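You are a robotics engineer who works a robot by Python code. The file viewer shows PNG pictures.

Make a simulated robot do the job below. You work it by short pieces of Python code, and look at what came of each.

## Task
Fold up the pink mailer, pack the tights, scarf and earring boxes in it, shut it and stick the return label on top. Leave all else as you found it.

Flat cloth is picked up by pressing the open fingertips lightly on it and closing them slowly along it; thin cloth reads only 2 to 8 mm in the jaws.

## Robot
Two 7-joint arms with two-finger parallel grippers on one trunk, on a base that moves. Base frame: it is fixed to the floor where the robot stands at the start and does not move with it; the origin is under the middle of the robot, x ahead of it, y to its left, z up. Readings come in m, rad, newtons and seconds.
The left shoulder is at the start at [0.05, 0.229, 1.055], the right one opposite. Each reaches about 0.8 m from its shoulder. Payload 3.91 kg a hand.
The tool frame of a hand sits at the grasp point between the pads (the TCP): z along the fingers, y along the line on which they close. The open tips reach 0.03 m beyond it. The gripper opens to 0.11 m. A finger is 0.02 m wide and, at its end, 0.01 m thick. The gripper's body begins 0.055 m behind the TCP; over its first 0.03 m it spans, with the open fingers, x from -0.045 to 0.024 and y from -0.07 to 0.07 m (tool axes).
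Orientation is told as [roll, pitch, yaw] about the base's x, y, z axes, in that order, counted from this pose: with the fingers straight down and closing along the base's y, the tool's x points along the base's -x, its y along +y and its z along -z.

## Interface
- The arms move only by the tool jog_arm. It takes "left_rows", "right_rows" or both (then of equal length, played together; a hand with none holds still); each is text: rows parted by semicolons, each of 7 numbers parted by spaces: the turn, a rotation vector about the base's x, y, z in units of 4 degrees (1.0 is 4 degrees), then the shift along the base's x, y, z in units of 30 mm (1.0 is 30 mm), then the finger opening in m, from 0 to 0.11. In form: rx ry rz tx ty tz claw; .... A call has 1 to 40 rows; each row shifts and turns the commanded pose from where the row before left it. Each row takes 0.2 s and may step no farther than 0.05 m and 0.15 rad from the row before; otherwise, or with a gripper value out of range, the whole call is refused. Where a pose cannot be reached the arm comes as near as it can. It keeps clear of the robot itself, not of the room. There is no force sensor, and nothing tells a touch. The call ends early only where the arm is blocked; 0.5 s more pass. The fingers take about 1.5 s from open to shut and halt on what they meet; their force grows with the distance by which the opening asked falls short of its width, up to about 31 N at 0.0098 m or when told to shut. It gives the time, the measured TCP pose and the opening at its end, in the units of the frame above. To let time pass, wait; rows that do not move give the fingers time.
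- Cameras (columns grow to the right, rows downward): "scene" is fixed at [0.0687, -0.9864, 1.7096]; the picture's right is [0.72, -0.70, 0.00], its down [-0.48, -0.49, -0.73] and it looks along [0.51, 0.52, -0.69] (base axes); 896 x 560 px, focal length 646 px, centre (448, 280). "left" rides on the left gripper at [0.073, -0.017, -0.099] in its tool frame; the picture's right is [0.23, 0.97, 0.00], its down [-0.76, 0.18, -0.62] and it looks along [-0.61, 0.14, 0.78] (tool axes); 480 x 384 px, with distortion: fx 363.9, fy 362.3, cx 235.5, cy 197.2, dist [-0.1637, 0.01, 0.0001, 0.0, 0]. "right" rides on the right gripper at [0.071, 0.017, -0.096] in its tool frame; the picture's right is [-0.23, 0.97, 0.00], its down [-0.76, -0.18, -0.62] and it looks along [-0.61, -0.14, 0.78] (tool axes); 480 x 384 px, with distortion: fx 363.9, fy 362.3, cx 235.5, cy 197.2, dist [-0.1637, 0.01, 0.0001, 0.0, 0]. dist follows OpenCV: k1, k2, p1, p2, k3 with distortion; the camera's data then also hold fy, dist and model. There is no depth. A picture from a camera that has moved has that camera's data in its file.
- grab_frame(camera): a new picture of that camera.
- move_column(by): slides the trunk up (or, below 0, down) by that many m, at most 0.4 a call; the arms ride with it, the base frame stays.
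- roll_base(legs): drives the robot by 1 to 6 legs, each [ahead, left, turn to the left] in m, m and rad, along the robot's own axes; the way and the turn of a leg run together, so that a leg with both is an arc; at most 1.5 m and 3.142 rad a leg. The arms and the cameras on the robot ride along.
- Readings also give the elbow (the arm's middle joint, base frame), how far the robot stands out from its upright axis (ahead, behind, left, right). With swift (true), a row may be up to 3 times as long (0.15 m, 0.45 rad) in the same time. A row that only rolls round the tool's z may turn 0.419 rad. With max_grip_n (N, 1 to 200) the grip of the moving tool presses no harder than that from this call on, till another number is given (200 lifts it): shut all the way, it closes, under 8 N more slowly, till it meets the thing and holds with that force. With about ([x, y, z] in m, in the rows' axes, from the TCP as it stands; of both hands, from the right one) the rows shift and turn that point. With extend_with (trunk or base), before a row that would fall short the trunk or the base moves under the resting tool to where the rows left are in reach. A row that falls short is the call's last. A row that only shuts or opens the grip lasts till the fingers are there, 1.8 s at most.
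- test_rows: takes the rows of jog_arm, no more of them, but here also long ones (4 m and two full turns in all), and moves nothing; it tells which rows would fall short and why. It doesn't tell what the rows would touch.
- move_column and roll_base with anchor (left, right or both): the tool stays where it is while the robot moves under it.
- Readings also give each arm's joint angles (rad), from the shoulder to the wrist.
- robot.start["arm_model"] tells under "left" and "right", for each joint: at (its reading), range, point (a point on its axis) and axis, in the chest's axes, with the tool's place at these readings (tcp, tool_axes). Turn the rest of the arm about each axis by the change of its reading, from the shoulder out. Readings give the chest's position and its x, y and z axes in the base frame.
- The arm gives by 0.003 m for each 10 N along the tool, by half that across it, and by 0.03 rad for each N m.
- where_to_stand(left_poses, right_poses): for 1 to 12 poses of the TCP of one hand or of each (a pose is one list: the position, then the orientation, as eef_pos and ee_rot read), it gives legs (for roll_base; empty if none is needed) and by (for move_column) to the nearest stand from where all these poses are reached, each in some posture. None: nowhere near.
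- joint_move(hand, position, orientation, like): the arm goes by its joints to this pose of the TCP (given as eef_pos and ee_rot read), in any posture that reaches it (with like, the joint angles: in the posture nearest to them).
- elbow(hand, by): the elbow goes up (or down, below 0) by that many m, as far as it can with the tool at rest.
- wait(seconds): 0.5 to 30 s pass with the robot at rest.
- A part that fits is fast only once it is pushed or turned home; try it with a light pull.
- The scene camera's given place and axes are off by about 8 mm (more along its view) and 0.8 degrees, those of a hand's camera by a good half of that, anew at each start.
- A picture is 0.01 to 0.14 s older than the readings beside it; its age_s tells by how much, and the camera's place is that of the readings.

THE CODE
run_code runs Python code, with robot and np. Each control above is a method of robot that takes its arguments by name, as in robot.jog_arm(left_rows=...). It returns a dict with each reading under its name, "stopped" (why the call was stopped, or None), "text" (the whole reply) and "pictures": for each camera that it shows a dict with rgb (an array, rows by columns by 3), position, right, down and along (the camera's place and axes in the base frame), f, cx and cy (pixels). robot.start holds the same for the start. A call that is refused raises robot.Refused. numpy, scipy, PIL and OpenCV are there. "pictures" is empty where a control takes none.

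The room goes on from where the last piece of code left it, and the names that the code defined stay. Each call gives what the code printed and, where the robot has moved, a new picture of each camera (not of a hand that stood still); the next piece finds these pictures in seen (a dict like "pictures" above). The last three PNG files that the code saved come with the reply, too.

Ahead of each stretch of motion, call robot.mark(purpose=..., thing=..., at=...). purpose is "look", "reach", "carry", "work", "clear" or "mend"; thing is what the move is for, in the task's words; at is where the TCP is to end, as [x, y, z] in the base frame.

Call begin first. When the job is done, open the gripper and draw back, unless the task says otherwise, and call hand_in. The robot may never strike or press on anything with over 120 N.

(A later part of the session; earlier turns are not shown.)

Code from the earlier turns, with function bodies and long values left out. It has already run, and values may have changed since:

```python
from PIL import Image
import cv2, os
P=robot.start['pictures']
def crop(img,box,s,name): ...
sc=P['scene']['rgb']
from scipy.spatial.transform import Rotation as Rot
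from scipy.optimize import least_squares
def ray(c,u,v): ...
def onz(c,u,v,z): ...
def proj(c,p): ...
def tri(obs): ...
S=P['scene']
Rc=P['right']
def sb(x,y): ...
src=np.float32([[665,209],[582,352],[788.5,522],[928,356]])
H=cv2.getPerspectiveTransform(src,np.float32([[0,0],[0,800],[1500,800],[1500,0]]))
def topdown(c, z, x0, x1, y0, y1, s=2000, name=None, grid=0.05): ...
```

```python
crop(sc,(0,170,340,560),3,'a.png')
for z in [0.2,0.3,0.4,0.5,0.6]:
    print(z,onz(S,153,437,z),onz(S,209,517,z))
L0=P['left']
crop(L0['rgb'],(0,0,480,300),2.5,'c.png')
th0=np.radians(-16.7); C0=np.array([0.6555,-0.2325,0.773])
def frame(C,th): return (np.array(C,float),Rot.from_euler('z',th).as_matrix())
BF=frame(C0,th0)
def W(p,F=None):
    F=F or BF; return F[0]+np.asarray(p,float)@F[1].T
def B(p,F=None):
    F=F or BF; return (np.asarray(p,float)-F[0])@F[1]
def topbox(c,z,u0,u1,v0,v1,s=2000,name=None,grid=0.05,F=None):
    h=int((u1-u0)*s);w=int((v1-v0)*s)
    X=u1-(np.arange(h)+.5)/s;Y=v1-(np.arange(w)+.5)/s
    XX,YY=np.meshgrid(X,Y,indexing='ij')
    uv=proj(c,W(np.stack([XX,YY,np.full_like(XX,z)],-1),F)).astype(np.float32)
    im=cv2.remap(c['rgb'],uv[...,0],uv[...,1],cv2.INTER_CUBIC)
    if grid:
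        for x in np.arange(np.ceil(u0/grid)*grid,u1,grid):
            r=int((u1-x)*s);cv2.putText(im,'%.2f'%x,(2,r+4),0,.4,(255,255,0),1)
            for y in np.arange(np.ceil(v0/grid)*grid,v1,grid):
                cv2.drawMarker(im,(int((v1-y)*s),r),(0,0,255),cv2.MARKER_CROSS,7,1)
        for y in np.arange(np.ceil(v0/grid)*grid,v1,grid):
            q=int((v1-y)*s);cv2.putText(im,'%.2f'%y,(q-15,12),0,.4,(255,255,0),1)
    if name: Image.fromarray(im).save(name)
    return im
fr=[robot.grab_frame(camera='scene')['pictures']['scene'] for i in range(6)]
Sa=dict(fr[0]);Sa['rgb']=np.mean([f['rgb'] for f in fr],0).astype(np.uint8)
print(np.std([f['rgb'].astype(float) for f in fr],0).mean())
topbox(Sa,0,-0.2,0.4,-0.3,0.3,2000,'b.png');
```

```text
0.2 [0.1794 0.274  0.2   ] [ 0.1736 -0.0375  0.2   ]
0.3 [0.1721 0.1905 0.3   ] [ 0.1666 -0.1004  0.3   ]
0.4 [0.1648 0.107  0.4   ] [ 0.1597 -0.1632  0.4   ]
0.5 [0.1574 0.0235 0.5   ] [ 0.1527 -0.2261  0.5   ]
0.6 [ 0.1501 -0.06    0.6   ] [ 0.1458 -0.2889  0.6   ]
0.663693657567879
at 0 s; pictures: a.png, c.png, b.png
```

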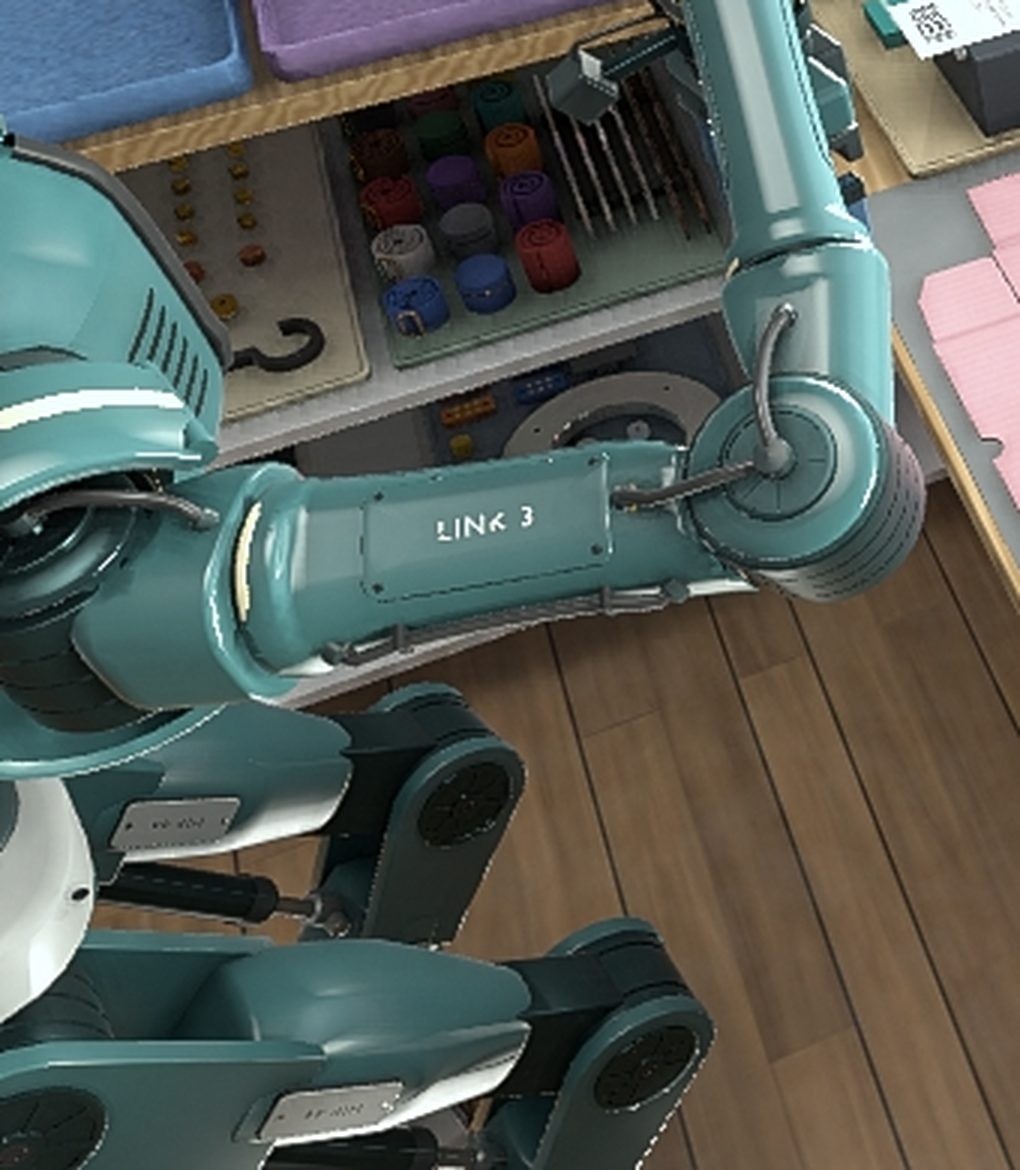

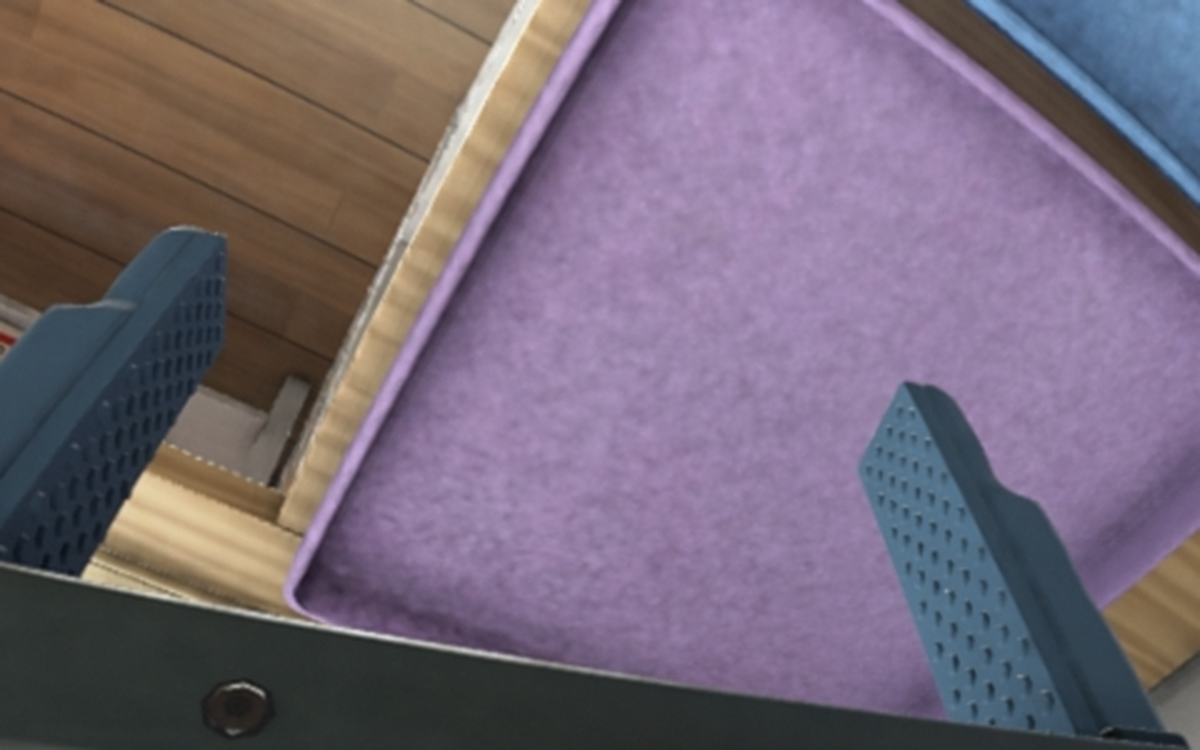

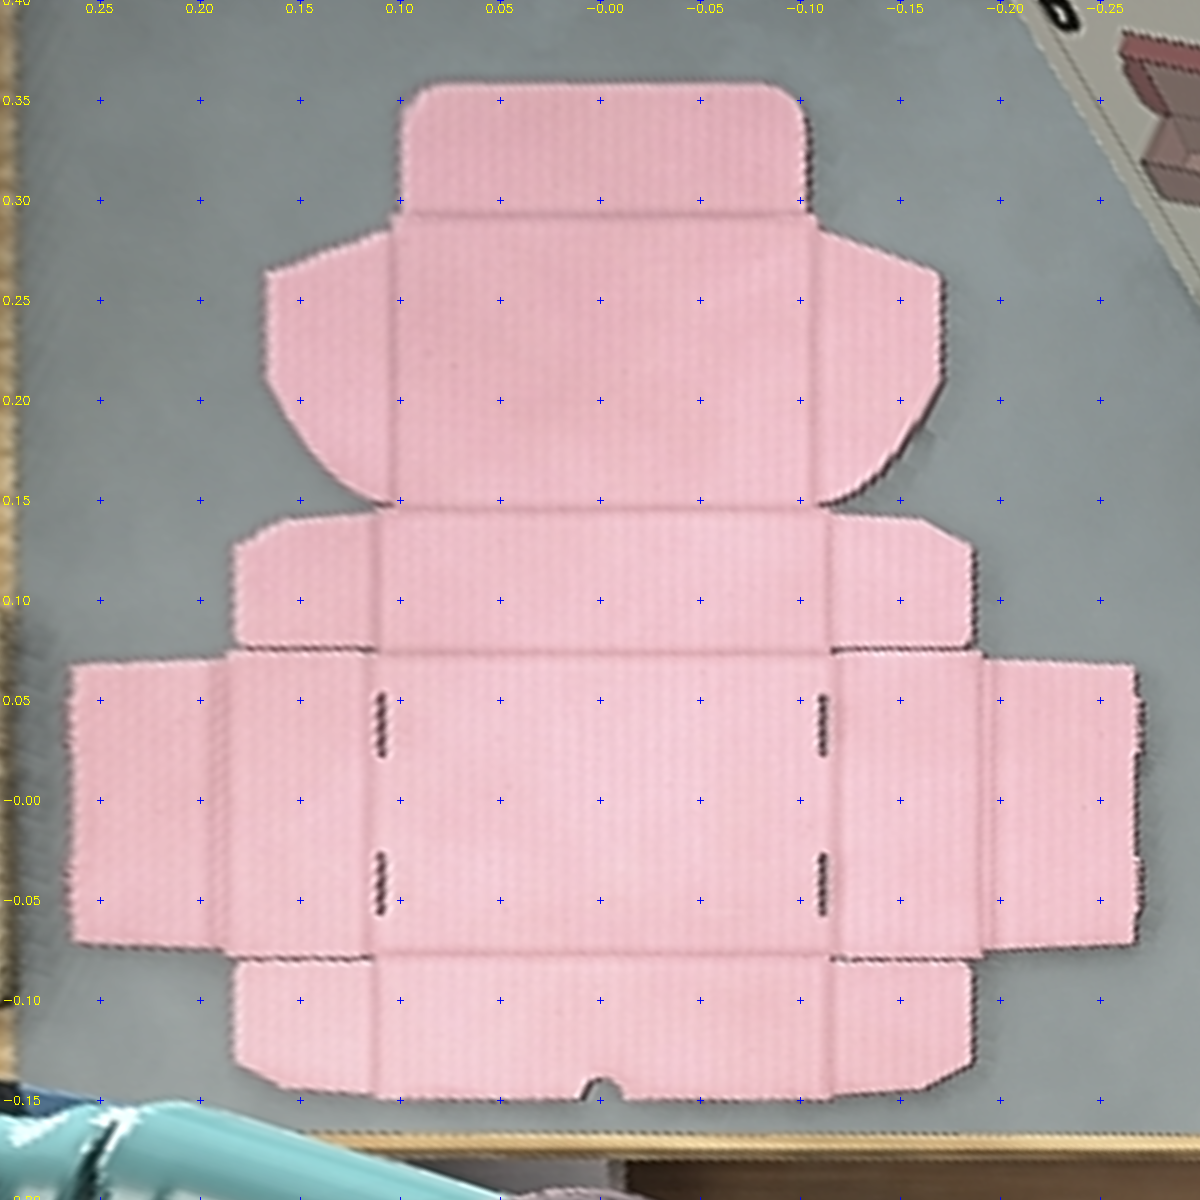

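```python
AM=robot.start['arm_model']
R0=np.diag([-1.,1,-1])
def rpy2R(r): return Rot.from_euler('xyz',r).as_matrix()@R0
def R2rpy(R): return Rot.from_matrix(R@R0.T).as_euler('xyz')
def rv(a,deg): 
    a=np.asarray(a,float); return Rot.from_rotvec(a/np.linalg.norm(a)*np.radians(deg)).as_matrix()
EX,EY,EZ=np.eye(3)
def rodr(a,t):
    K=np.array([[0,-a[2],a[1]],[a[2],0,-a[0]],[-a[1],a[0],0]]);return np.eye(3)+np.sin(t)*K+(1-np.cos(t))*K@K
MM={}
for h in AM:
    m=AM[h];ax=np.array(m['axis']);ax/=np.linalg.norm(ax,axis=1)[:,None]
    MM[h]=(np.array(m['at']),np.array(m['point']),ax,np.array(m['tcp']),Rot.from_matrix(np.array(m['tool_axes']).T).as_matrix(),np.array(m['range']))
def fk(h,q):
    at,pt,ax,tcp,TR,rg=MM[h];R=np.eye(3);t=np.zeros(3);ps=[];As=[]
    for i in range(7):
        ps.append(R@pt[i]+t);As.append(R@ax[i])
        Ri=rodr(ax[i],q[i]-at[i]);t=t+R@(pt[i]-Ri@pt[i]);R=R@Ri
    return R@tcp+t,R@TR,np.array(ps),np.array(As)
def ik(h,p,R,q0,it=80,cen=0.15):
    rg=MM[h][5];q=np.array(q0,float);mid=rg.mean(1);half=(rg[:,1]-rg[:,0])/2
    for k in range(it):
        pp,RR,ps,As=fk(h,q)
        e=np.r_[p-pp,0.3*Rot.from_matrix(R@RR.T).as_rotvec()]
        J=np.vstack([np.cross(As,pp-ps).T,0.3*As.T])
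        Ji=J.T@np.linalg.inv(J@J.T+1e-4*np.eye(6))
        x=(q-mid)/half
        dq=Ji@e+(np.eye(7)-Ji@J)@(-cen*x**5)*(k<it-8)
        dq*=min(1,0.3/np.abs(dq).max()) if np.abs(dq).max()>0 else 1
        q=np.clip(q+dq,rg[:,0],rg[:,1])
    pp,RR,ps,As=fk(h,q)
    err=np.linalg.norm(np.r_[p-pp,0.3*Rot.from_matrix(R@RR.T).as_rotvec()])
    return q,err,np.minimum(q-rg[:,0],rg[:,1]-q).min(),ps[3]
# hand orientation in box axes: yaw about z, then lean (wrist to left: lv>0, wrist toward robot: lu>0)
def HO(yaw=0,lv=0,lu=0): return rv(EY,-lu)@rv(EX,-lv)@rv(EZ,yaw)@R0
def tip2tcp(tip,R): return np.asarray(tip,float)-0.03*R[:,2]
seqR=[('front EL',[-0.125,-0.08,0],HO(90)),('front over',[-0.05,-0.08,0.05],HO(90,0,-20)),('mid',[0.1,-0.15,0.1],HO(30)),
('wing EL',[0.235,-0.15,0],HO(0,0,8)),('wing pinch',[0.235,-0.13,0.02],HO(0,-50,0)),('lid45',[0.19,-0.135,0.113],rv(EY,-45)@HO(0,-80)),('lid90',[0.05,-0.135,0.155],rv(EY,-90)@HO(0,-90)),
('back',[0.1,-0.22,0.1],HO(0,-55)),('ear',[0.09,-0.17,0.03],HO(-90,-55)),('side EL',[0,-0.25,0],HO(0)),('side up',[0,-0.116,0.125],HO(0)),('side pinch',[0,-0.112,0.02],HO(0))]
seqL=[('hold',[0,0.06,0],HO(0)),('ear',[0.09,0.17,0.03],HO(90,50)),('side EL',[0,0.25,0],HO(0)),('side up',[0,0.116,0.125],HO(0)),('scarf',[-0.05,0.58,0],HO(0)),('earr',[0.05,0.52,0],HO(0))]
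for D,zc in [(0.42,1.055),(0.42,1.15),(0.45,1.12)]:
    print('D',D,'chest',zc)
    for h,seq in (('right',seqR),('left',seqL)):
        q=np.array(robot.start[h+'_joint angles'])
        for n,tip,R in seq:
            p=tip2tcp(tip,R)+[D,0,0.773-zc]
            q,e,mg,el=ik(h,p,R,q)
            print('  %-5s %-10s err %.3f marg %.2f'%(h,n,e,mg),np.round(q,2),np.round(el+[-D,0,zc-0.773],2))
# finger outline in tool frame (plane x=+0.01)
Rt=rpy2R(robot.start['right_ee_rot']);pt=np.array(robot.start['right_eef_pos'])
def ontool(c,u,v,pt,Rt,x=0.01):
    o,d=ray(c,u,v);o=Rt.T@(o-pt);d=Rt.T@d;return o+d*(x-o[0])/d[0]
for u,v in [(1126,115),(1150,104),(1195,106),(1255,188),(1310,192),(1432,410),(1365,445),(364,271),(322,280),(262,385),(218,404),(92,630),(195,638)]:
    print((u,v),ontool(Rc,u/3-.5,60+v/3-.5,pt,Rt))
for u,v in [(1127,232),(412,372),(1268,465),(333,615)]:
    print((u,v),ontool(Rc,u/3-.5,60+v/3-.5,pt,Rt,-0.01))
```

```text
D 0.42 chest 1.055
  right front EL   err 0.000 marg 0.04 [ 1.68  0.52 -1.91  2.27 -1.69  1.29 -2.96] [-0.09 -0.37  0.31]
  right front over err 0.122 marg 0.00 [ 1.26  0.46 -1.26  1.74 -1.48  1.88 -3.  ] [-0.1  -0.35  0.2 ]
  right mid        err 0.000 marg 0.25 [ 1.73  0.55 -1.68  1.48 -1.44  1.55 -2.75] [-0.1  -0.38  0.32]
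  right wing EL    err 0.000 marg 0.39 [ 1.49  0.23 -1.65  0.74 -1.63  1.33 -2.61] [-0.06 -0.28  0.25]
  right wing pinch err 0.052 marg 0.00 [ 1.25  0.26 -0.89  0.39 -1.35  1.48 -3.  ] [-0.08 -0.29  0.2 ]
  right lid45      err 0.219 marg 0.00 [ 0.85  0.24  0.    0.92 -1.52  1.62 -3.  ] [-0.13 -0.3   0.1 ]
  right lid90      err 0.346 marg 0.00 [ 0.52  0.04  0.36  1.59 -1.52  1.93 -3.  ] [-0.2  -0.25  0.02]
  right back       err 0.000 marg 0.21 [ 0.89  0.81 -0.6   1.34 -1.2   1.56 -2.79] [-0.19 -0.45  0.15]
  right ear        err 0.000 marg 0.78 [ 0.94  0.87 -1.    1.4  -1.05  1.23 -1.33] [-0.19 -0.46  0.17]
  right side EL    err 0.000 marg 0.56 [ 1.45  1.01 -1.63  1.95 -1.69  1.45 -2.19] [-0.19 -0.48  0.26]
  right side up    err 0.000 marg 0.49 [ 1.87  0.62 -1.73  1.88 -1.33  1.52 -1.91] [-0.12 -0.39  0.36]
  right side pinch err 0.000 marg 0.60 [ 1.61  0.61 -1.75  1.89 -1.59  1.41 -1.86] [-0.1  -0.39  0.29]
  left  hold       err 0.121 marg 0.00 [-1.15  2.57  1.01  1.85  1.76 -1.06  1.36] [-0.12  0.38  0.38]
  left  ear        err 0.092 marg 0.00 [-1.15  2.33  0.78  1.46  2.86 -0.86  1.39] [-0.16  0.44  0.36]
  left  side EL    err 0.000 marg 0.16 [-1.    2.4   0.6   1.95  1.81 -0.93  0.92] [-0.16  0.43  0.4 ]
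  left  side up    err 0.012 marg 0.00 [-1.01  2.57  1.09  1.88  1.99 -1.29  1.16] [-0.14  0.38  0.42]
  left  scarf      err 0.000 marg 0.71 [-0.44  1.73  0.07  1.47  1.77 -1.22 -0.09] [-0.33  0.53  0.32]
  left  earr       err 0.000 marg 0.15 [-1.01  2.13  0.4   1.27  2.12 -1.06 -0.06] [-0.21  0.49  0.36]
D 0.42 chest 1.15
  right front EL   err 0.000 marg 0.11 [ 1.57  0.42 -2.16  2.14 -1.92  1.08 -2.9 ] [-0.08 -0.34  0.37]
  right front over err 0.153 marg 0.00 [ 1.25  0.47 -1.54  1.67 -1.54  1.61 -3.  ] [-0.1  -0.35  0.29]
  right mid        err 0.000 marg 0.26 [ 1.54  0.55 -1.71  1.47 -1.58  1.41 -2.74] [-0.1  -0.37  0.37]
  right wing EL    err 0.000 marg 0.28 [ 1.31  0.11 -1.62  0.49 -1.68  1.18 -2.73] [-0.07 -0.24  0.3 ]
  right wing pinch err 0.111 marg 0.04 [ 1.13  0.24 -0.96  0.33 -1.28  1.37 -2.96] [-0.09 -0.29  0.26]
  right lid45      err 0.315 marg 0.00 [ 0.85  0.23 -0.04  0.59 -1.52  1.6  -3.  ] [-0.13 -0.3   0.19]
  right lid90      err 0.435 marg 0.00 [ 0.4   0.09  0.3   1.41 -1.53  1.88 -3.  ] [-0.23 -0.26  0.1 ]
  right back       err 0.000 marg 0.02 [ 0.72  0.72 -0.54  1.22 -1.31  1.51 -2.98] [-0.2  -0.43  0.21]
  right ear        err 0.000 marg 0.79 [ 0.77  0.74 -0.92  1.21 -1.13  1.22 -1.52] [-0.19 -0.43  0.21]
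  right side EL    err 0.000 marg 0.68 [ 1.21  0.95 -1.63  1.84 -1.87  1.3  -2.21] [-0.19 -0.47  0.31]
  right side up    err 0.000 marg 0.58 [ 1.62  0.62 -1.74  1.9  -1.57  1.43 -1.87] [-0.11 -0.39  0.39]
  right side pinch err 0.000 marg 0.69 [ 1.37  0.58 -1.76  1.8  -1.81  1.32 -1.88] [-0.11 -0.38  0.32]
  left  hold       err 0.199 marg 0.00 [-1.15  2.57  0.84  1.82  1.62 -0.84  1.45] [-0.12  0.39  0.47]
  left  ear        err 0.211 marg 0.00 [-1.15  2.36  0.77  1.43  2.86 -0.75  1.21] [-0.15  0.44  0.46]
  left  side EL    err 0.021 marg 0.00 [-1.15  2.57  0.45  1.84  1.75 -0.64  0.98] [-0.12  0.39  0.47]
  left  side up    err 0.032 marg 0.00 [-1.15  2.57  0.99  1.9   1.79 -1.12  1.24] [-0.12  0.38  0.48]
  left  scarf      err 0.000 marg 0.15 [-1.01  1.92  0.18  1.36  2.05 -0.82 -0.19] [-0.27  0.52  0.42]
  left  earr       err 0.065 marg 0.00 [-1.15  2.27  0.28  1.16  2.39 -0.79 -0.2 ] [-0.18  0.46  0.44]
D 0.45 chest 1.12
  right front EL   err 0.006 marg 0.00 [ 1.64  0.45 -2.1   2.1  -1.78  1.11 -3.  ] [-0.11 -0.35  0.36]
  right front over err 0.170 marg 0.00 [ 1.27  0.44 -1.45  1.57 -1.52  1.71 -3.  ] [-0.12 -0.34  0.26]
  right mid        err 0.000 marg 0.16 [ 1.59  0.49 -1.69  1.32 -1.53  1.47 -2.84] [-0.12 -0.36  0.35]
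  right wing EL    err 0.013 marg 0.03 [ 1.36 -0.1  -1.58  0.06 -1.62  1.22 -2.97] [-0.1  -0.18  0.28]
  right wing pinch err 0.130 marg 0.00 [ 1.26  0.12 -1.    0.06 -1.24  1.44 -3.  ] [-0.1  -0.25  0.26]
  right lid45      err 0.865 marg 0.00 [ 2.97 -0.4  -1.05  0.03 -1.31  1.91 -3.  ] [-0.36 -0.09  0.62]
  right lid90      err 0.857 marg 0.00 [ 2.97 -0.4  -1.4   0.03 -1.67  1.91 -3.  ] [-0.36 -0.09  0.62]
  right back       err 0.976 marg 0.00 [ 2.94 -0.4  -1.52  0.03 -1.77  1.6  -3.  ] [-0.34 -0.09  0.62]
  right ear        err 0.643 marg 0.00 [ 1.67 -0.4  -1.33  0.03 -1.51  2.01 -3.  ] [-0.12 -0.09  0.38]
  right side EL    err 0.579 marg 0.00 [ 1.98 -0.4  -1.67  0.03 -1.82  1.34 -3.  ] [-0.14 -0.09  0.45]
  right side up    err 0.351 marg 0.00 [ 1.93 -0.4  -1.43  0.03 -1.56  1.55 -3.  ] [-0.14 -0.09  0.45]
  right side pinch err 0.406 marg 0.00 [ 1.93 -0.4  -1.48  0.03 -1.59  1.62 -3.  ] [-0.14 -0.09  0.45]
  left  hold       err 0.186 marg 0.00 [-1.15  2.57  0.89  1.73  1.73 -0.91  1.3 ] [-0.15  0.38  0.44]
  left  ear        err 0.199 marg 0.00 [-1.15  2.41  0.8   1.32  2.86 -0.85  1.27] [-0.18  0.43  0.43]
  left  side EL    err 0.010 marg 0.00 [-1.15  2.54  0.54  1.76  1.85 -0.76  0.85] [-0.15  0.4   0.44]
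  left  side up    err 0.034 marg 0.00 [-1.15  2.57  1.06  1.78  1.86 -1.21  1.13] [-0.15  0.38  0.45]
  left  scarf      err 0.000 marg 0.14 [-1.01  1.97  0.24  1.29  2.1  -0.9  -0.21] [-0.28  0.51  0.4 ]
  left  earr       err 0.067 marg 0.00 [-1.15  2.32  0.32  1.05  2.43 -0.91 -0.23] [-0.2   0.45  0.42]
(1126, 115) [0.01   0.0543 0.0216]
(1150, 104) [0.01   0.0579 0.0233]
(1195, 106) [0.01   0.0625 0.0208]
(1255, 188) [ 0.01    0.0613 -0.    ]
(1310, 192) [ 0.01    0.0662 -0.0026]
(1432, 410) [ 0.01    0.0612 -0.037 ]
(1365, 445) [ 0.01    0.0543 -0.0393]
(364, 271) [ 0.01   -0.0423  0.0215]
(322, 280) [ 0.01   -0.0484  0.0217]
(262, 385) [ 0.01   -0.0492 -0.0009]
(218, 404) [ 0.01   -0.0544 -0.0029]
(92, 630) [ 0.01   -0.0553 -0.0367]
(195, 638) [ 0.01   -0.0425 -0.0395]
(1127, 232) [-0.01    0.056   0.0273]
(412, 372) [-0.01   -0.0449  0.0266]
(1268, 465) [-0.01    0.0562 -0.0199]
(333, 615) [-0.01   -0.0443 -0.0193]
at 0 s; pictures: none, as the robot has not moved
```

```python
seqR=[('front EL',[-0.125,-0.095,0],HO(-90)),('front over',[-0.05,-0.095,0.05],HO(-90,0,-25)),('mid',[0.1,-0.15,0.1],HO(-130)),
('wing EL',[0.225,-0.15,0],HO(-180,0,5)),('wing pinch',[0.225,-0.13,0.02],HO(-180,-50,5)),('lid45',[0.18,-0.135,0.106],rv(EY,-45)@HO(-180,-80)),('lid90',[0.05,-0.135,0.15],rv(EY,-90)@HO(-180,-90)),('lid110',[0.02,-0.135,0.14],rv(EY,-110)@HO(-180,-90)),
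('ear',[0.09,-0.17,0.03],HO(-90,-55)),('earF',[-0.09,-0.17,0.03],HO(-90,-55)),('side EL',[0,-0.25,0],HO(0)),('side up',[0,-0.116,0.125],HO(0)),('side pinch',[0,-0.112,0.02],HO(0))]
seqL=[('hold',[0,0.07,0],HO(0,12)),('earF',[-0.09,0.17,0.03],HO(90,50)),('ear',[0.09,0.17,0.03],HO(90,50)),('side EL',[0,0.25,0],HO(0)),('side up',[0,0.116,0.125],HO(0)),('scarf',[-0.05,0.58,0],HO(0)),('scarf90',[-0.05,0.58,0],HO(90)),('scarf-90',[-0.05,0.58,0],HO(-90)),('put',[0,0.0,0.0],HO(0)),('put90',[0,0.0,0.0],HO(90)),('put-90',[0,0.0,0.0],HO(-90))]
def runseq(h,seq,q,D,zc):
    for n,tip,R in seq:
        p=tip2tcp(tip,R)+[D,0,0.773-zc]
        q,e,mg,el=ik(h,p,R,q)
        print('  %-5s %-10s err %.3f marg %.2f'%(h,n,e,mg),np.round(q,2),np.round(el+[-D,0,zc-0.773],2))
D,zc=0.39,1.055
runseq('right',seqR,np.array(robot.start['right_joint angles']),D,zc)
rng=np.random.default_rng(0);sols=[]
n,tip,R=seqL[0]
for i in range(30):
    rg=MM['left'][5];q,e,mg,el=ik('left',tip2tcp(tip,R)+[D,0,0.773-zc],R,rng.uniform(rg[:,0],rg[:,1]),150)
    if e<0.002 and not any(np.abs(q-s).max()<0.3 for s in sols): sols.append(q)
for q in sols:
    print('start',np.round(q,2)); runseq('left',seqL,q,D,zc)
for u,v in [(530,0),(283,485),(590,0),(308,530)]:
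    print(B(onz(L0,u/2.5,v/2.5,0.773)))
```

```text
right front EL   err 0.000 marg 0.12 [ 1.55  0.6  -1.81  2.39 -1.77  1.42  0.24] [-0.07 -0.39  0.27]
  right front over err 0.000 marg 0.48 [ 1.67  0.54 -1.79  1.82 -1.12  1.53 -0.35] [-0.06 -0.37  0.3 ]
  right mid        err 0.000 marg 0.50 [ 1.79  0.61 -1.76  1.62 -1.39  1.5   0.12] [-0.08 -0.39  0.34]
  right wing EL    err 0.000 marg 0.64 [ 1.5   0.34 -1.67  1.   -1.61  1.37  0.66] [-0.04 -0.31  0.26]
  right wing pinch err 0.000 marg 0.79 [ 1.23  0.53 -1.27  0.87 -1.01  1.22  0.06] [-0.08 -0.37  0.2 ]
  right lid45      err 0.000 marg 0.86 [ 0.93  0.73 -0.93  1.18 -0.62  1.15 -0.76] [-0.14 -0.42  0.15]
  right lid90      err 0.000 marg 0.80 [ 0.57  0.96 -0.64  1.71 -0.55  1.1  -1.47] [-0.22 -0.48  0.13]
  right lid110     err 0.000 marg 0.70 [ 0.36  0.92 -0.43  1.82 -0.65  1.12 -1.76] [-0.26 -0.47  0.11]
  right ear        err 0.000 marg 0.83 [ 0.88  0.95 -0.98  1.55 -1.04  1.17 -1.29] [-0.18 -0.47  0.17]
  right earF       err 0.000 marg 0.28 [ 0.49  1.48 -0.93  2.23 -0.93  0.78 -1.35] [-0.31 -0.54  0.25]
  right side EL    err 0.000 marg 0.44 [ 1.4   1.07 -1.58  2.07 -1.72  1.47 -2.14] [-0.18 -0.49  0.25]
  right side up    err 0.000 marg 0.50 [ 1.89  0.65 -1.72  2.   -1.33  1.51 -1.82] [-0.09 -0.4   0.36]
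  right side pinch err 0.000 marg 0.51 [ 1.61  0.64 -1.76  2.01 -1.61  1.41 -1.77] [-0.08 -0.4   0.29]
start [ 1.43  0.66 -1.63  1.99 -1.69  1.28 -1.8 ]
  left  hold       err 0.000 marg 0.52 [ 1.44  0.66 -1.64  1.99 -1.68  1.27 -1.8 ] [-0.08  0.4   0.25]
  left  earF       err 0.000 marg 0.25 [ 0.86  1.48 -1.27  2.27 -1.05  0.78 -1.2 ] [-0.3   0.54  0.26]
  left  ear        err 0.000 marg 0.89 [ 1.04  0.99 -1.18  1.58 -1.04  1.12 -1.24] [-0.18  0.48  0.19]
  left  side EL    err 0.000 marg 0.44 [ 1.43  1.07 -1.62  2.07 -1.71  1.45 -2.13] [-0.18  0.49  0.26]
  left  side up    err 0.000 marg 0.50 [ 1.89  0.65 -1.72  2.   -1.33  1.51 -1.82] [-0.09  0.4   0.36]
  left  scarf      err 0.063 marg 0.00 [ 1.17  1.64 -1.4   1.57 -1.54  1.35 -3.  ] [-0.34  0.54  0.29]
  left  scarf90    err 0.000 marg 0.68 [ 0.93  1.65 -1.18  1.57 -1.53  1.33 -1.64] [-0.34  0.54  0.29]
  left  scarf-90   err 0.533 marg 0.00 [ 0.95  1.65 -1.2   1.57 -1.53  1.33 -3.  ] [-0.34  0.54  0.29]
  left  put        err 0.000 marg 0.63 [ 1.57  0.27 -1.77  1.78 -1.61  1.38 -1.63] [-0.04  0.29  0.28]
  left  put90      err 0.000 marg 0.64 [ 1.58  0.27 -1.78  1.78 -1.6   1.37 -0.05] [-0.04  0.29  0.28]
  left  put-90     err 0.058 marg 0.00 [ 1.61  0.26 -1.81  1.78 -1.58  1.34 -3.  ] [-0.04  0.29  0.29]
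start [ 1.19  0.64 -1.36  2.    1.34 -1.47  1.31]
  left  hold       err 0.000 marg 0.52 [ 1.34  0.66 -1.53  2.    1.41 -1.35  1.33] [-0.09  0.4   0.22]
  left  earF       err 0.000 marg 0.25 [ 0.74  1.48 -1.14  2.27  2.08 -0.79  1.95] [-0.3   0.54  0.25]
  left  ear        err 0.000 marg 0.76 [ 0.84  0.92 -0.88  1.58  1.95 -1.24  1.96] [-0.18  0.47  0.16]
  left  side EL    err 0.000 marg 0.44 [ 1.33  1.07 -1.5   2.07  1.4  -1.5   1.  ] [-0.18  0.49  0.24]
  left  side up    err 0.000 marg 0.47 [ 1.85  0.66 -1.68  2.    1.8  -1.54  1.33] [-0.09  0.4   0.35]
  left  scarf      err 0.000 marg 0.66 [ 1.17  1.64 -1.4   1.57  1.6  -1.35 -0.07] [-0.34  0.54  0.29]
  left  scarf90    err 0.000 marg 0.68 [ 0.97  1.65 -1.21  1.57  1.61 -1.33  1.5 ] [-0.34  0.54  0.29]
  left  scarf-90   err 0.000 marg 0.69 [ 0.86  1.65 -1.11  1.57  1.62 -1.32 -1.64] [-0.34  0.54  0.29]
  left  put        err 0.000 marg 0.55 [ 1.5   0.28 -1.69  1.78  1.47 -1.45  1.51] [-0.04  0.3   0.26]
  left  put90      err 0.010 marg 0.00 [ 1.25  0.28 -1.42  1.78  1.28 -1.69  3.  ] [-0.05  0.29  0.19]
  left  put-90     err 0.000 marg 0.57 [ 1.52  0.28 -1.71  1.78  1.49 -1.43 -0.06] [-0.04  0.3   0.26]
[-0.4526  0.6196  0.    ]
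[-0.1965  0.6158  0.    ]
[-0.4631  0.6381  0.    ]
[-0.1743  0.6367  0.    ]
at 0 s; pictures: none, as the robot has not moved
```

```python
for (u,v) in [(75,405),(33,468),(76,310),(117,425),(176,428)]:
    o,d=ray(S,u,v);print((u,v),[np.round(o+d*(y-o[1])/d[1],3) for y in (-0.1,0,0.1)])
D=0.39
tgt=W([-D,0,0])[:2];x,y,hd=robot.start['robot x, y, heading']
dth=th0-hd;dl=Rot.from_euler('z',-hd).as_matrix()[:2,:2]@(tgt-[x,y])
V=np.array([[np.sin(dth),-(1-np.cos(dth))],[1-np.cos(dth),np.sin(dth)]])/dth
leg=list(np.linalg.solve(V,dl))+[dth];print(tgt,leg)
o,d=ray(S,75,405);waist=(o+d*(0.1-o[1])/d[1])[0]
if waist<0.17:
    robot.mark(purpose='reach',thing='pink mailer',at=[float(a) for a in W([0.03,-0.18,0.252])])
    r=robot.roll_base(legs=[[float(a) for a in leg]]);print(r['text'])
```

```text
(75, 405) [array([ 0.069, -0.1  ,  0.826]), array([ 0.069, -0.   ,  0.726]), array([0.069, 0.1  , 0.626])]
(33, 468) [array([-0.031, -0.1  ,  0.747]), array([-0.042,  0.   ,  0.638]), array([-0.053,  0.1  ,  0.529])]
(76, 310) [array([ 0.139, -0.1  ,  1.001]), array([0.147, 0.   , 0.921]), array([0.155, 0.1  , 0.841])]
(117, 425) [array([ 0.106, -0.1  ,  0.73 ]), array([0.11 , 0.   , 0.619]), array([0.114, 0.1  , 0.509])]
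(176, 428) [array([ 0.189, -0.1  ,  0.634]), array([0.203, 0.   , 0.512]), array([0.216, 0.1  , 0.391])]
[ 0.2819 -0.1204] [np.float64(0.30033583999717545), np.float64(-0.07803329785728616), np.float64(-0.288469985083053)]
time: 2.4
left_eef_pos: [0.8286, 0.2589, 1.0248]
left_ee_rot: [-0.001, -0.001, -0.285]
left_width: 0.1099
left_joint angles: [-0.372, 2.004, 0.447, 1.405, 1.962, -1.672, 0.031]
left_elbow: [0.5357, 0.3325, 1.1754]
right_eef_pos: [0.6389, -0.411, 1.026]
right_ee_rot: [0.0, -0.001, -0.286]
right_width: 0.1104
right_joint angles: [1.658, 0.716, -1.155, 1.81, -1.381, 2.011, -1.991]
right_elbow: [0.4498, -0.604, 1.0877]
trunk travel left (down, up): [-0.275, 0.228]
robot x, y, heading: [0.2825, -0.1154, -0.286]
stands out: [0.468, 0.295, 0.586, 0.489]
chest position: [0.2849, -0.1177, 1.0554]
chest axes: [[0.9595, -0.2818, -0.0001], [0.2818, 0.9595, 0.0], [0.0001, 0.0, 1.0]]
at 2 s; pictures: scene, right, left
```

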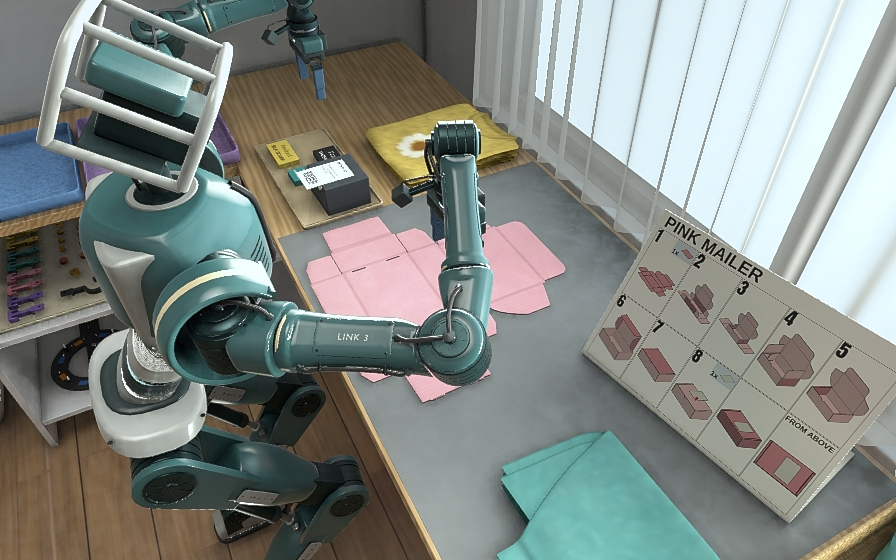

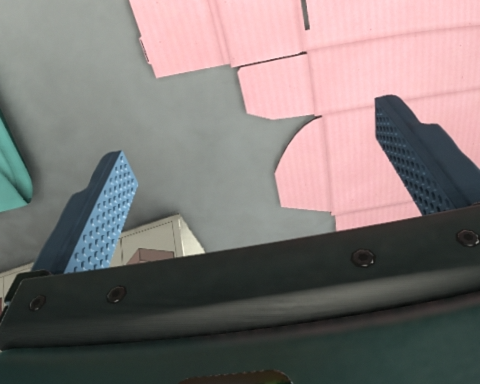

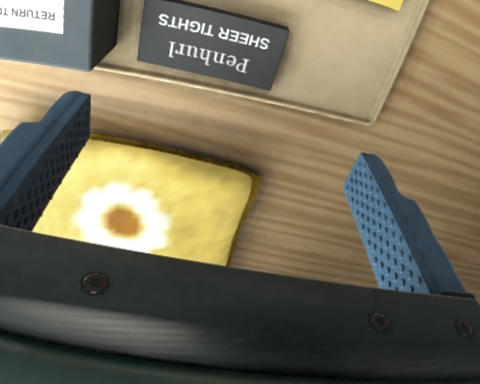

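```python
from scipy.spatial.transform import Slerp
LOG=[('start',P,robot.start),('stand',dict(seen),r)]
ST=r
def meas(h,r=None):
    r=r or ST; return np.array(r[h+'_eef_pos']),rpy2R(r[h+'_ee_rot']),r[h+'_width']
CMD={h:(meas(h)[0],meas(h)[1],0.11) for h in ('left','right')}
def BP(tcp,R,w,n=None): return (W(tcp),BF[1]@R,w,n)      # box-frame TCP pose -> waypoint
def TP(tip,R,w,n=None): return BP(tip2tcp(tip,R),R,w,n)     # box-frame fingertip-centre pose
def dense(c,wps,dp=0.04,dr=0.135):
    out=[];p0,Ra,w0=c
    for wp in wps:
        p,R,w,n=wp
        rvv=Rot.from_matrix(R@Ra.T).as_rotvec()
        m=int(max(1,np.ceil(np.linalg.norm(p-p0)/dp),np.ceil(np.linalg.norm(rvv)/dr)))
        n=max(n or 1,m)
        for k in range(1,n+1):
            s=k/n;out.append((p0+(p-p0)*s,Rot.from_rotvec(rvv*s).as_matrix()@Ra,w))
        p0,Ra,w0=p,R,w
    return out
def rows(c,ds):
    p0,Ra,_=c;o=[]
    for p,R,w in ds:
        a=np.degrees(Rot.from_matrix(R@Ra.T).as_rotvec())/4;t=(p-p0)/0.03
        o.append(' '.join('%.4f'%x for x in [*a,*t,np.clip(w,0,0.11)]));p0,Ra=p,R
    return '; '.join(o)
def report(r=None):
    r=r or ST
    for h in ('left','right'):
        p,R,w=meas(h,r);c=CMD[h]
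        print('%-5s tcp'%h,B(p),'tip',B(p+0.03*R[:,2]),'w %.4f'%w,'dev mm',np.round((p-c[0])@BF[1]*1e3,1),'deg',np.round(np.degrees(Rot.from_matrix(R@c[1].T).as_rotvec())@BF[1],1),'q',np.round(r[h+'_joint angles'],2))
    print('t',r['time'],'chest z',r['chest position'][2],'stopped',r['stopped'])
def go(left=None,right=None,test=False,dp=0.04,dr=0.135,quiet=False,**kw):
    global ST
    ds={h:dense(CMD[h],w,dp,dr) for h,w in (('left',left),('right',right)) if w}
    n=max(len(d) for d in ds.values())
    for d in ds.values(): d+= [d[-1]]*(n-len(d))
    if test:
        for i in range(0,1):
            t=robot.test_rows(**{h+'_rows':rows(CMD[h],d[:40]) for h,d in ds.items()});print(n,'rows:',t['text'])
        return t
    for i in range(0,n,40):
        ST=robot.jog_arm(**{h+'_rows':rows(CMD[h],d[i:i+40]) for h,d in ds.items()},**kw)
        for h,d in ds.items(): CMD[h]=d[i:i+40][-1]
        if ST['stopped']:
            print('STOPPED',ST['text']);break
    if not quiet: report()
    return ST
def mark(purpose,thing,wp): robot.mark(purpose=purpose,thing=thing,at=[round(float(a),4) for a in wp[0]])
def snap(name,cams=('scene','left','right')):
    d={c:robot.grab_frame(camera=c)['pictures'][c] for c in cams};LOG.append((name,d,ST));return d
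wr=[TP([-0.128,-0.095,0.06],HO(-90),0.06)]
wl=[TP([-0.005,0.10,0.11],HO(0,12),0.11)]
go(right=wr,test=True);go(left=wl,test=True);t=go(left=wl,right=wr,test=True);print(t.keys())
```

```text
12 rows: every row is in reach
11 rows: every row is in reach
12 rows: every row is in reach
dict_keys(['stopped', 'text', 'every row is in reach', 'pictures'])
at 2 s; pictures: scene
```

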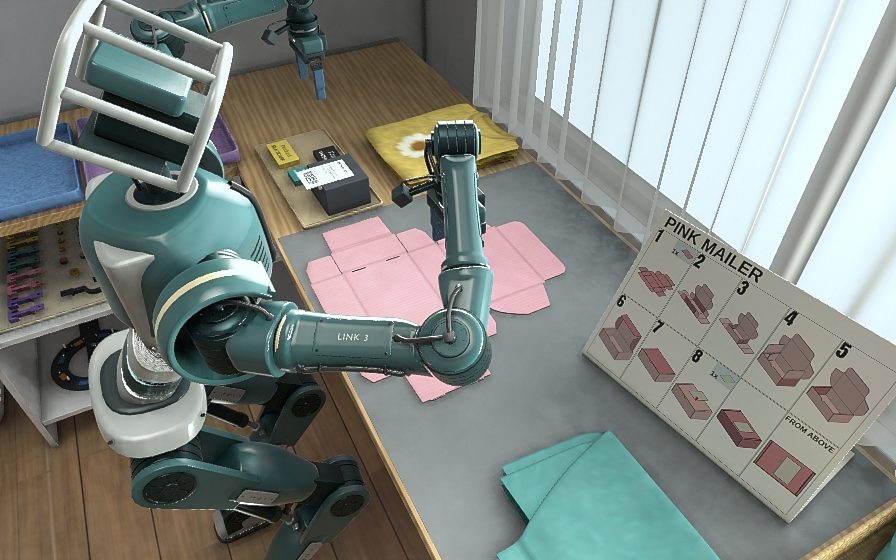

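```python
def chest(r=None):
    r=r or ST;return np.array(r['chest position']),np.array(r['chest axes']).T
def ikw(h,wp,q0,**k):
    c,A=chest();return ik(h,A.T@(wp[0]-c),A.T@wp[1],q0,**k)
def fkb(h,q):
    c,A=chest();p,R,ps,_=fk(h,q);return B(c+A@p),BF[1].T@A@R,B(c+ps@A.T)
wl=[TP([-0.005,0.12,0.13],HO(0,12),0.11)]
q0=np.array(ST['left_joint angles']);q1,e,mg,_=ikw('left',wl[0],[1.34,0.66,-1.53,2.0,1.41,-1.35,1.33]);print(q1,e,mg)
for s in np.linspace(0,1,9):
    p,R,ps=fkb('left',q0+(q1-q0)*s);print(round(s,2),p+0.03*R[:,2],R[:,2],ps[3])
print(fkb('right',ST['right_joint angles'])[0],B(meas('right')[0]))
```

```text
[ 1.7148  0.8079 -1.5222  2.0671  1.7949 -1.4574  1.2619] 2.248766272580832e-16 0.44612136420529236
0.0 [0.0242 0.5224 0.2224] [ 0.0005  0.0001 -1.    ] [-0.2739  0.5109  0.4044]
0.12 [-0.0073  0.537   0.188 ] [ 0.0324 -0.0937 -0.9951] [-0.3114  0.5295  0.3702]
0.25 [-0.017   0.5167  0.1449] [ 0.0573 -0.2135 -0.9753] [-0.3273  0.5402  0.3255]
0.38 [-0.0065  0.4651  0.1092] [ 0.0653 -0.3331 -0.9406] [-0.3193  0.5428  0.2804]
0.5 [0.0136 0.3908 0.0919] [ 0.0487 -0.4261 -0.9034] [-0.2896  0.5372  0.2453]
0.62 [0.0293 0.3058 0.0943] [ 0.0116 -0.4701 -0.8826] [-0.2447  0.5238  0.2286]
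0.75 [0.0306 0.2239 0.1086] [-0.0269 -0.4503 -0.8925] [-0.1938  0.5032  0.2351]
0.88 [0.0165 0.1585 0.1232] [-0.0387 -0.3613 -0.9316] [-0.1472  0.4763  0.2655]
1.0 [-0.005  0.12   0.13 ] [ 0.     -0.2079 -0.9782] [-0.1143  0.4443  0.3161]
[ 0.0354 -0.1745  0.2531] [ 0.0354 -0.1757  0.253 ]
at 2 s; pictures: none, as the robot has not moved
```

```python
wl=[TP([-0.04,0.14,0.20],HO(0,12),0.11)]
q1,e,mg,_=ikw('left',wl[0],[1.34,0.66,-1.53,2.0,1.41,-1.35,1.33]);print(q1,e,mg)
zs=[(lambda f:(f[0]+0.03*f[1][:,2]))(fkb('left',q0+(q1-q0)*s)) for s in np.linspace(0,1,11)];print(np.array(zs))
if min(z[2] for z in zs)>0.125:
    mark('reach','pink mailer',wl[0])
    ST=robot.joint_move(hand='left',position=[float(a) for a in wl[0][0]],orientation=[float(a) for a in R2rpy(wl[0][1])],like=[float(a) for a in q1])
    CMD['left']=wl[0][:3];report()
    mark('reach','pink mailer front wall',wr[0])
    go(right=wr)
    d=snap('hover1')
```

```text
[ 1.9099  0.8882 -1.4801  2.1297  2.0045 -1.55    1.2844] 1.9106651175918516e-16 0.3836026665363721
[[ 0.0242  0.5224  0.2224]
 [-0.0022  0.5304  0.2061]
 [-0.0151  0.5179  0.1828]
 [-0.0146  0.4862  0.1608]
 [-0.0048  0.4386  0.1472]
 [ 0.0075  0.38    0.1454]
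 [ 0.0152  0.3165  0.1545]
 [ 0.0133  0.2548  0.1699]
 [ 0.0011  0.2013  0.1854]
 [-0.0185  0.1617  0.1961]
 [-0.04    0.14    0.2   ]]
left  tcp [-0.0404  0.1462  0.228 ] tip [-0.0404  0.1399  0.1987] w 0.1099 dev mm [-0.4 -0.1 -1.3] deg [-0.  -0.1 -0.3] q [ 1.85  0.89 -1.41  2.13  1.98 -1.58  1.29]
right tcp [ 0.0359 -0.1759  0.2528] tip [ 0.0359 -0.1759  0.2228] w 0.1104 dev mm [ 0.5 -0.2 -0.2] deg [0. 0. 0.] q [ 1.66  0.72 -1.16  1.81 -1.38  2.01 -1.99]
t 7.0 chest z 1.0557 stopped None
left  tcp [-0.0402  0.1463  0.2283] tip [-0.0402  0.14    0.199 ] w 0.1099 dev mm [-0.2  0.1 -1. ] deg [-0.1 -0.1 -0.3] q [ 1.87  0.89 -1.42  2.13  2.   -1.58  1.29]
right tcp [-0.1297 -0.0942  0.0882] tip [-0.1296 -0.0944  0.0582] w 0.0597 dev mm [-1.7  0.8 -1.8] deg [-0.3 -0.1  0.1] q [ 1.62  0.62 -1.62  2.44 -1.56  1.53  0.26]
t 9.8 chest z 1.053 stopped None
at 10 s; pictures: scene, right, left
```

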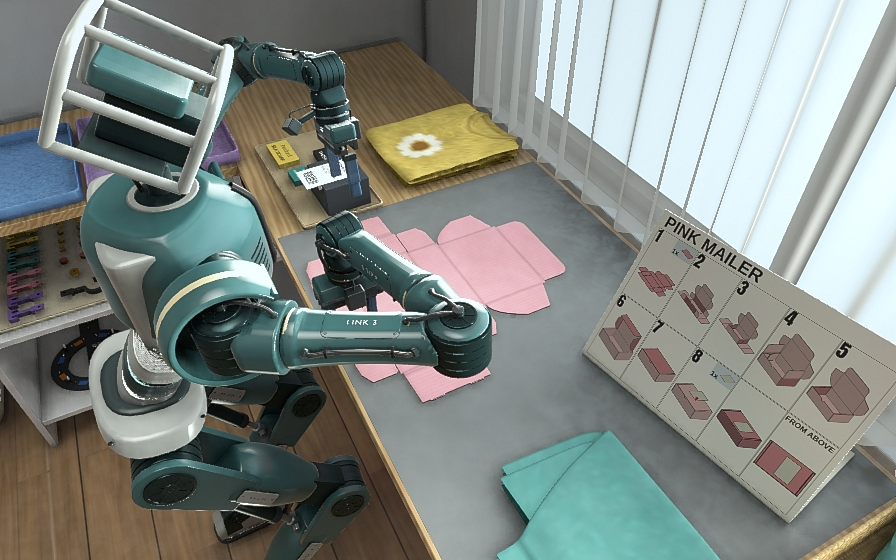

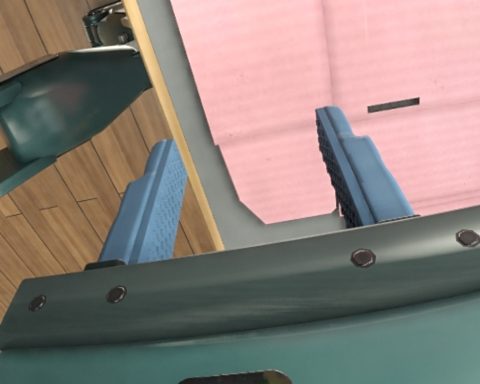

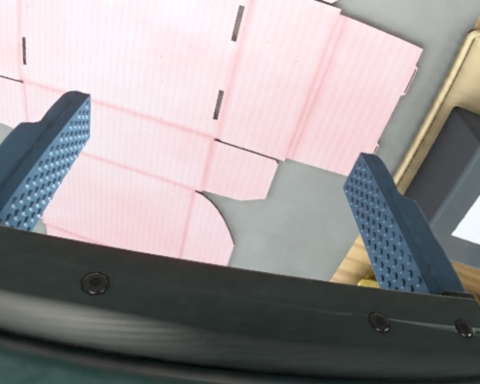

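```python
# edge segments of the blank's left half (v>0): name,(u,v),(u,v), pink side sign given by outward normal
SEG=[('front',(-0.148,0.016),(-0.148,0.108),(-1,0)),('earFa',(-0.146,0.120),(-0.1435,0.155),(-1,0)),('earFb',(-0.141,0.164),(-0.133,0.181),(-1,.4)),
('earFend',(-0.127,0.185),(-0.086,0.185),(0,1)),('innF',(-0.0725,0.202),(-0.0695,0.261),(-1,0)),('innEnd',(-0.02,0.266),(0.02,0.266),(0,1)),
('innB',(0.0725,0.202),(0.0695,0.261),(1,0)),('earBend',(0.086,0.185),(0.123,0.185),(0,1)),('earBa',(0.144,0.130),(0.1415,0.155),(1,0)),('earBb',(0.139,0.164),(0.131,0.181),(1,.4)),
('wingEnd',(0.218,0.169),(0.26,0.169),(0,1)),('wingF',(0.267,0.163),(0.284,0.112),(1,.3)),('tuckS',(0.30,0.101),(0.34,0.101),(0,1)),('tuckE',(0.36,0.0),(0.36,0.08),(1,0))]
def pinkness(im):
    f=im.astype(np.float32);return f[...,0]-f[...,1]*0.9
from scipy.ndimage import map_coordinates
def adj(c,x):
    c=dict(c);A=np.array([c['right'],c['down'],c['along']]).T
    c['position']=np.array(c['position'])+A@x[:3];A=A@Rot.from_rotvec(x[3:6]).as_matrix()
    c['right'],c['down'],c['along']=A.T;return c
views=[('scene',Sa),('right',P['right']),('right',LOG[1][1]['right']),('right',d['right']),('left',d['left'])]
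CI={'scene':0,'right':1,'left':2}
def unpack(x): return x[:18].reshape(3,6),frame(C0+x[18:21],th0+x[21]),x[22:].reshape(-1,2)
def segpts(x,i,sg,s):
    _,F,off=unpack(x);n_,a,b,nr=SEG[i];a=np.array(a);b=np.array(b);t=(b-a)/np.linalg.norm(b-a);n=np.array([t[1],-t[0]]);n*=np.sign(n@nr)
    p=a+(b-a)*s[:,None]+n*(off[i,0]+off[i,1]*(s[:,None]-.5));m=np.array([1,sg])
    return W(np.c_[p*m,np.zeros(len(p))],F),W(np.c_[(p+n*0.001)*m,np.zeros(len(p))],F),W(np.c_[(p+t*0.001)*m,np.zeros(len(p))],F)
def measure(x,rng_mm):
    obs=[];cx,_,_=unpack(x)
    for vi,(cn,c) in enumerate(views):
        c2=adj(c,cx[CI[cn]]);pk=pinkness(c['rgb']);im=c['rgb'].astype(float);H_,W_=pk.shape
        for i in range(len(SEG)):
            for sg in (1,-1):
                s=np.linspace(0,1,7);p,pn,ptg=segpts(x,i,sg,s)
                if ((p-c2['position'])@c2['along']<0.05).any(): continue
                q=(p-c2['position']);
                if (np.linalg.norm(np.cross(q,c2['along']),axis=1)/(q@c2['along'])>1.0).any(): continue
                u=proj(c2,p);un=proj(c2,pn)-u;ut=proj(c2,ptg)-u;S_,U_,N_=[],[],[]
                for k in range(len(s)):
                    nn=np.array([ut[k,1],-ut[k,0]]);nn/=np.linalg.norm(nn);nn*=np.sign(nn@un[k]);L=max(4,rng_mm*(nn@un[k]))
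                    tt=np.linspace(-L,L,61);pp=u[k]+tt[:,None]*nn
                    if pp.min()<1 or pp[:,0].max()>W_-2 or pp[:,1].max()>H_-2: continue
                    pr=map_coordinates(pk,[pp[:,1],pp[:,0]],order=1)
                    eo=im[int(pp[-1,1]),int(pp[-1,0])]
                    if pr[0]<38 or pr[-1]>22 or abs(eo[2]-eo[0])>22 or eo.mean()<70: continue
                    th=(pr[:5].mean()+pr[-5:].mean())/2;j=np.argmax(pr<th)
                    if j==0: continue
                    t_=tt[j-1]+(tt[j]-tt[j-1])*(pr[j-1]-th)/(pr[j-1]-pr[j]);S_.append(s[k]);U_.append(u[k]+t_*nn);N_.append(nn)
                if S_: obs.append((vi,i,sg,np.array(S_),np.array(U_),np.array(N_)))
    return obs
sig=np.r_[[.005,.005,.008,.008,.008,.008],[.003,.003,.005,.005,.005,.005]*2,[.02,.02,.01,.05],[.003,.002]*len(SEG)]
def resid(x,obs,pri=True):
    cx,_,_=unpack(x);cs=[adj(c,cx[CI[cn]]) for cn,c in views];o=[]
    for vi,i,sg,s,U,N in obs: o.append(((proj(cs[vi],segpts(x,i,sg,s)[0])-U)*N).sum(1)/1.0)
    return np.concatenate(o+([x/sig] if pri else []))
x=np.zeros(22+2*len(SEG))
for rm in (10,7,4):
    obs=measure(x,rm);sol=least_squares(resid,x,args=(obs,),loss='soft_l1',x_scale=sig);x=sol.x
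    print(rm,[sum(len(o[3]) for o in obs if o[0]==v) for v in range(len(views))],np.std(resid(x,obs,False)))
cx,F,off=unpack(x);print(cx*1e3,F[0],np.degrees(th0+x[21]));print({SEG[i][0]:np.round(off[i]*1e3,1).tolist() for i in range(len(SEG))})
print('sd',np.sqrt(np.diag(np.linalg.inv(sol.jac.T@sol.jac)))[:22]*1e3)
CAL={k:cx[i].copy() for k,i in CI.items()}
BF=F
topbox(adj(d['right'],CAL['right']),0,-0.19,0.0,-0.22,-0.02,5000,'a.png',0.01)
topbox(adj(d['left'],CAL['left']),0,-0.1,0.3,-0.15,0.35,2800,'b.png',0.02);
```

```text
10 [195, 52, 50, 19, 22] 0.262704175709141
7 [196, 53, 50, 26, 49] 0.14330040331877758
4 [196, 53, 50, 26, 49] 0.1357928058999823
[[ -2.1104   2.5416   7.3028   3.3663  -1.0624   4.1552]
 [ -5.4034  -1.1096 -10.7877   0.4746  -1.0246   1.6983]
 [  5.2181   0.9371   0.0808  -1.8907   5.1219  -1.7048]] [ 0.6479 -0.2347  0.781 ] -16.958728424534137
{'front': [-2.5, -0.0], 'earFa': [-3.0, 0.1], 'earFb': [-3.7, -0.7], 'earFend': [-1.6, 0.4], 'innF': [-1.2, 0.2], 'innEnd': [-2.5, -0.2], 'innB': [-0.8, 0.7], 'earBend': [-1.8, -0.1], 'earBa': [-1.2, 0.6], 'earBb': [-1.8, -0.6], 'wingEnd': [-1.8, -0.2], 'wingF': [-2.4, 1.0], 'tuckS': [-0.6, -0.2], 'tuckE': [-4.1, -0.1]}
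sd [3.4894 3.7777 3.2449 2.5862 2.7944 2.4559 1.1566 2.2265 2.8174 4.0718 3.0987 2.3936 2.9665 2.3036 2.6003 4.6067 4.8777 4.024  1.5527 0.9623 3.2003 2.547 ]
at 10 s; pictures: a.png, b.png
```

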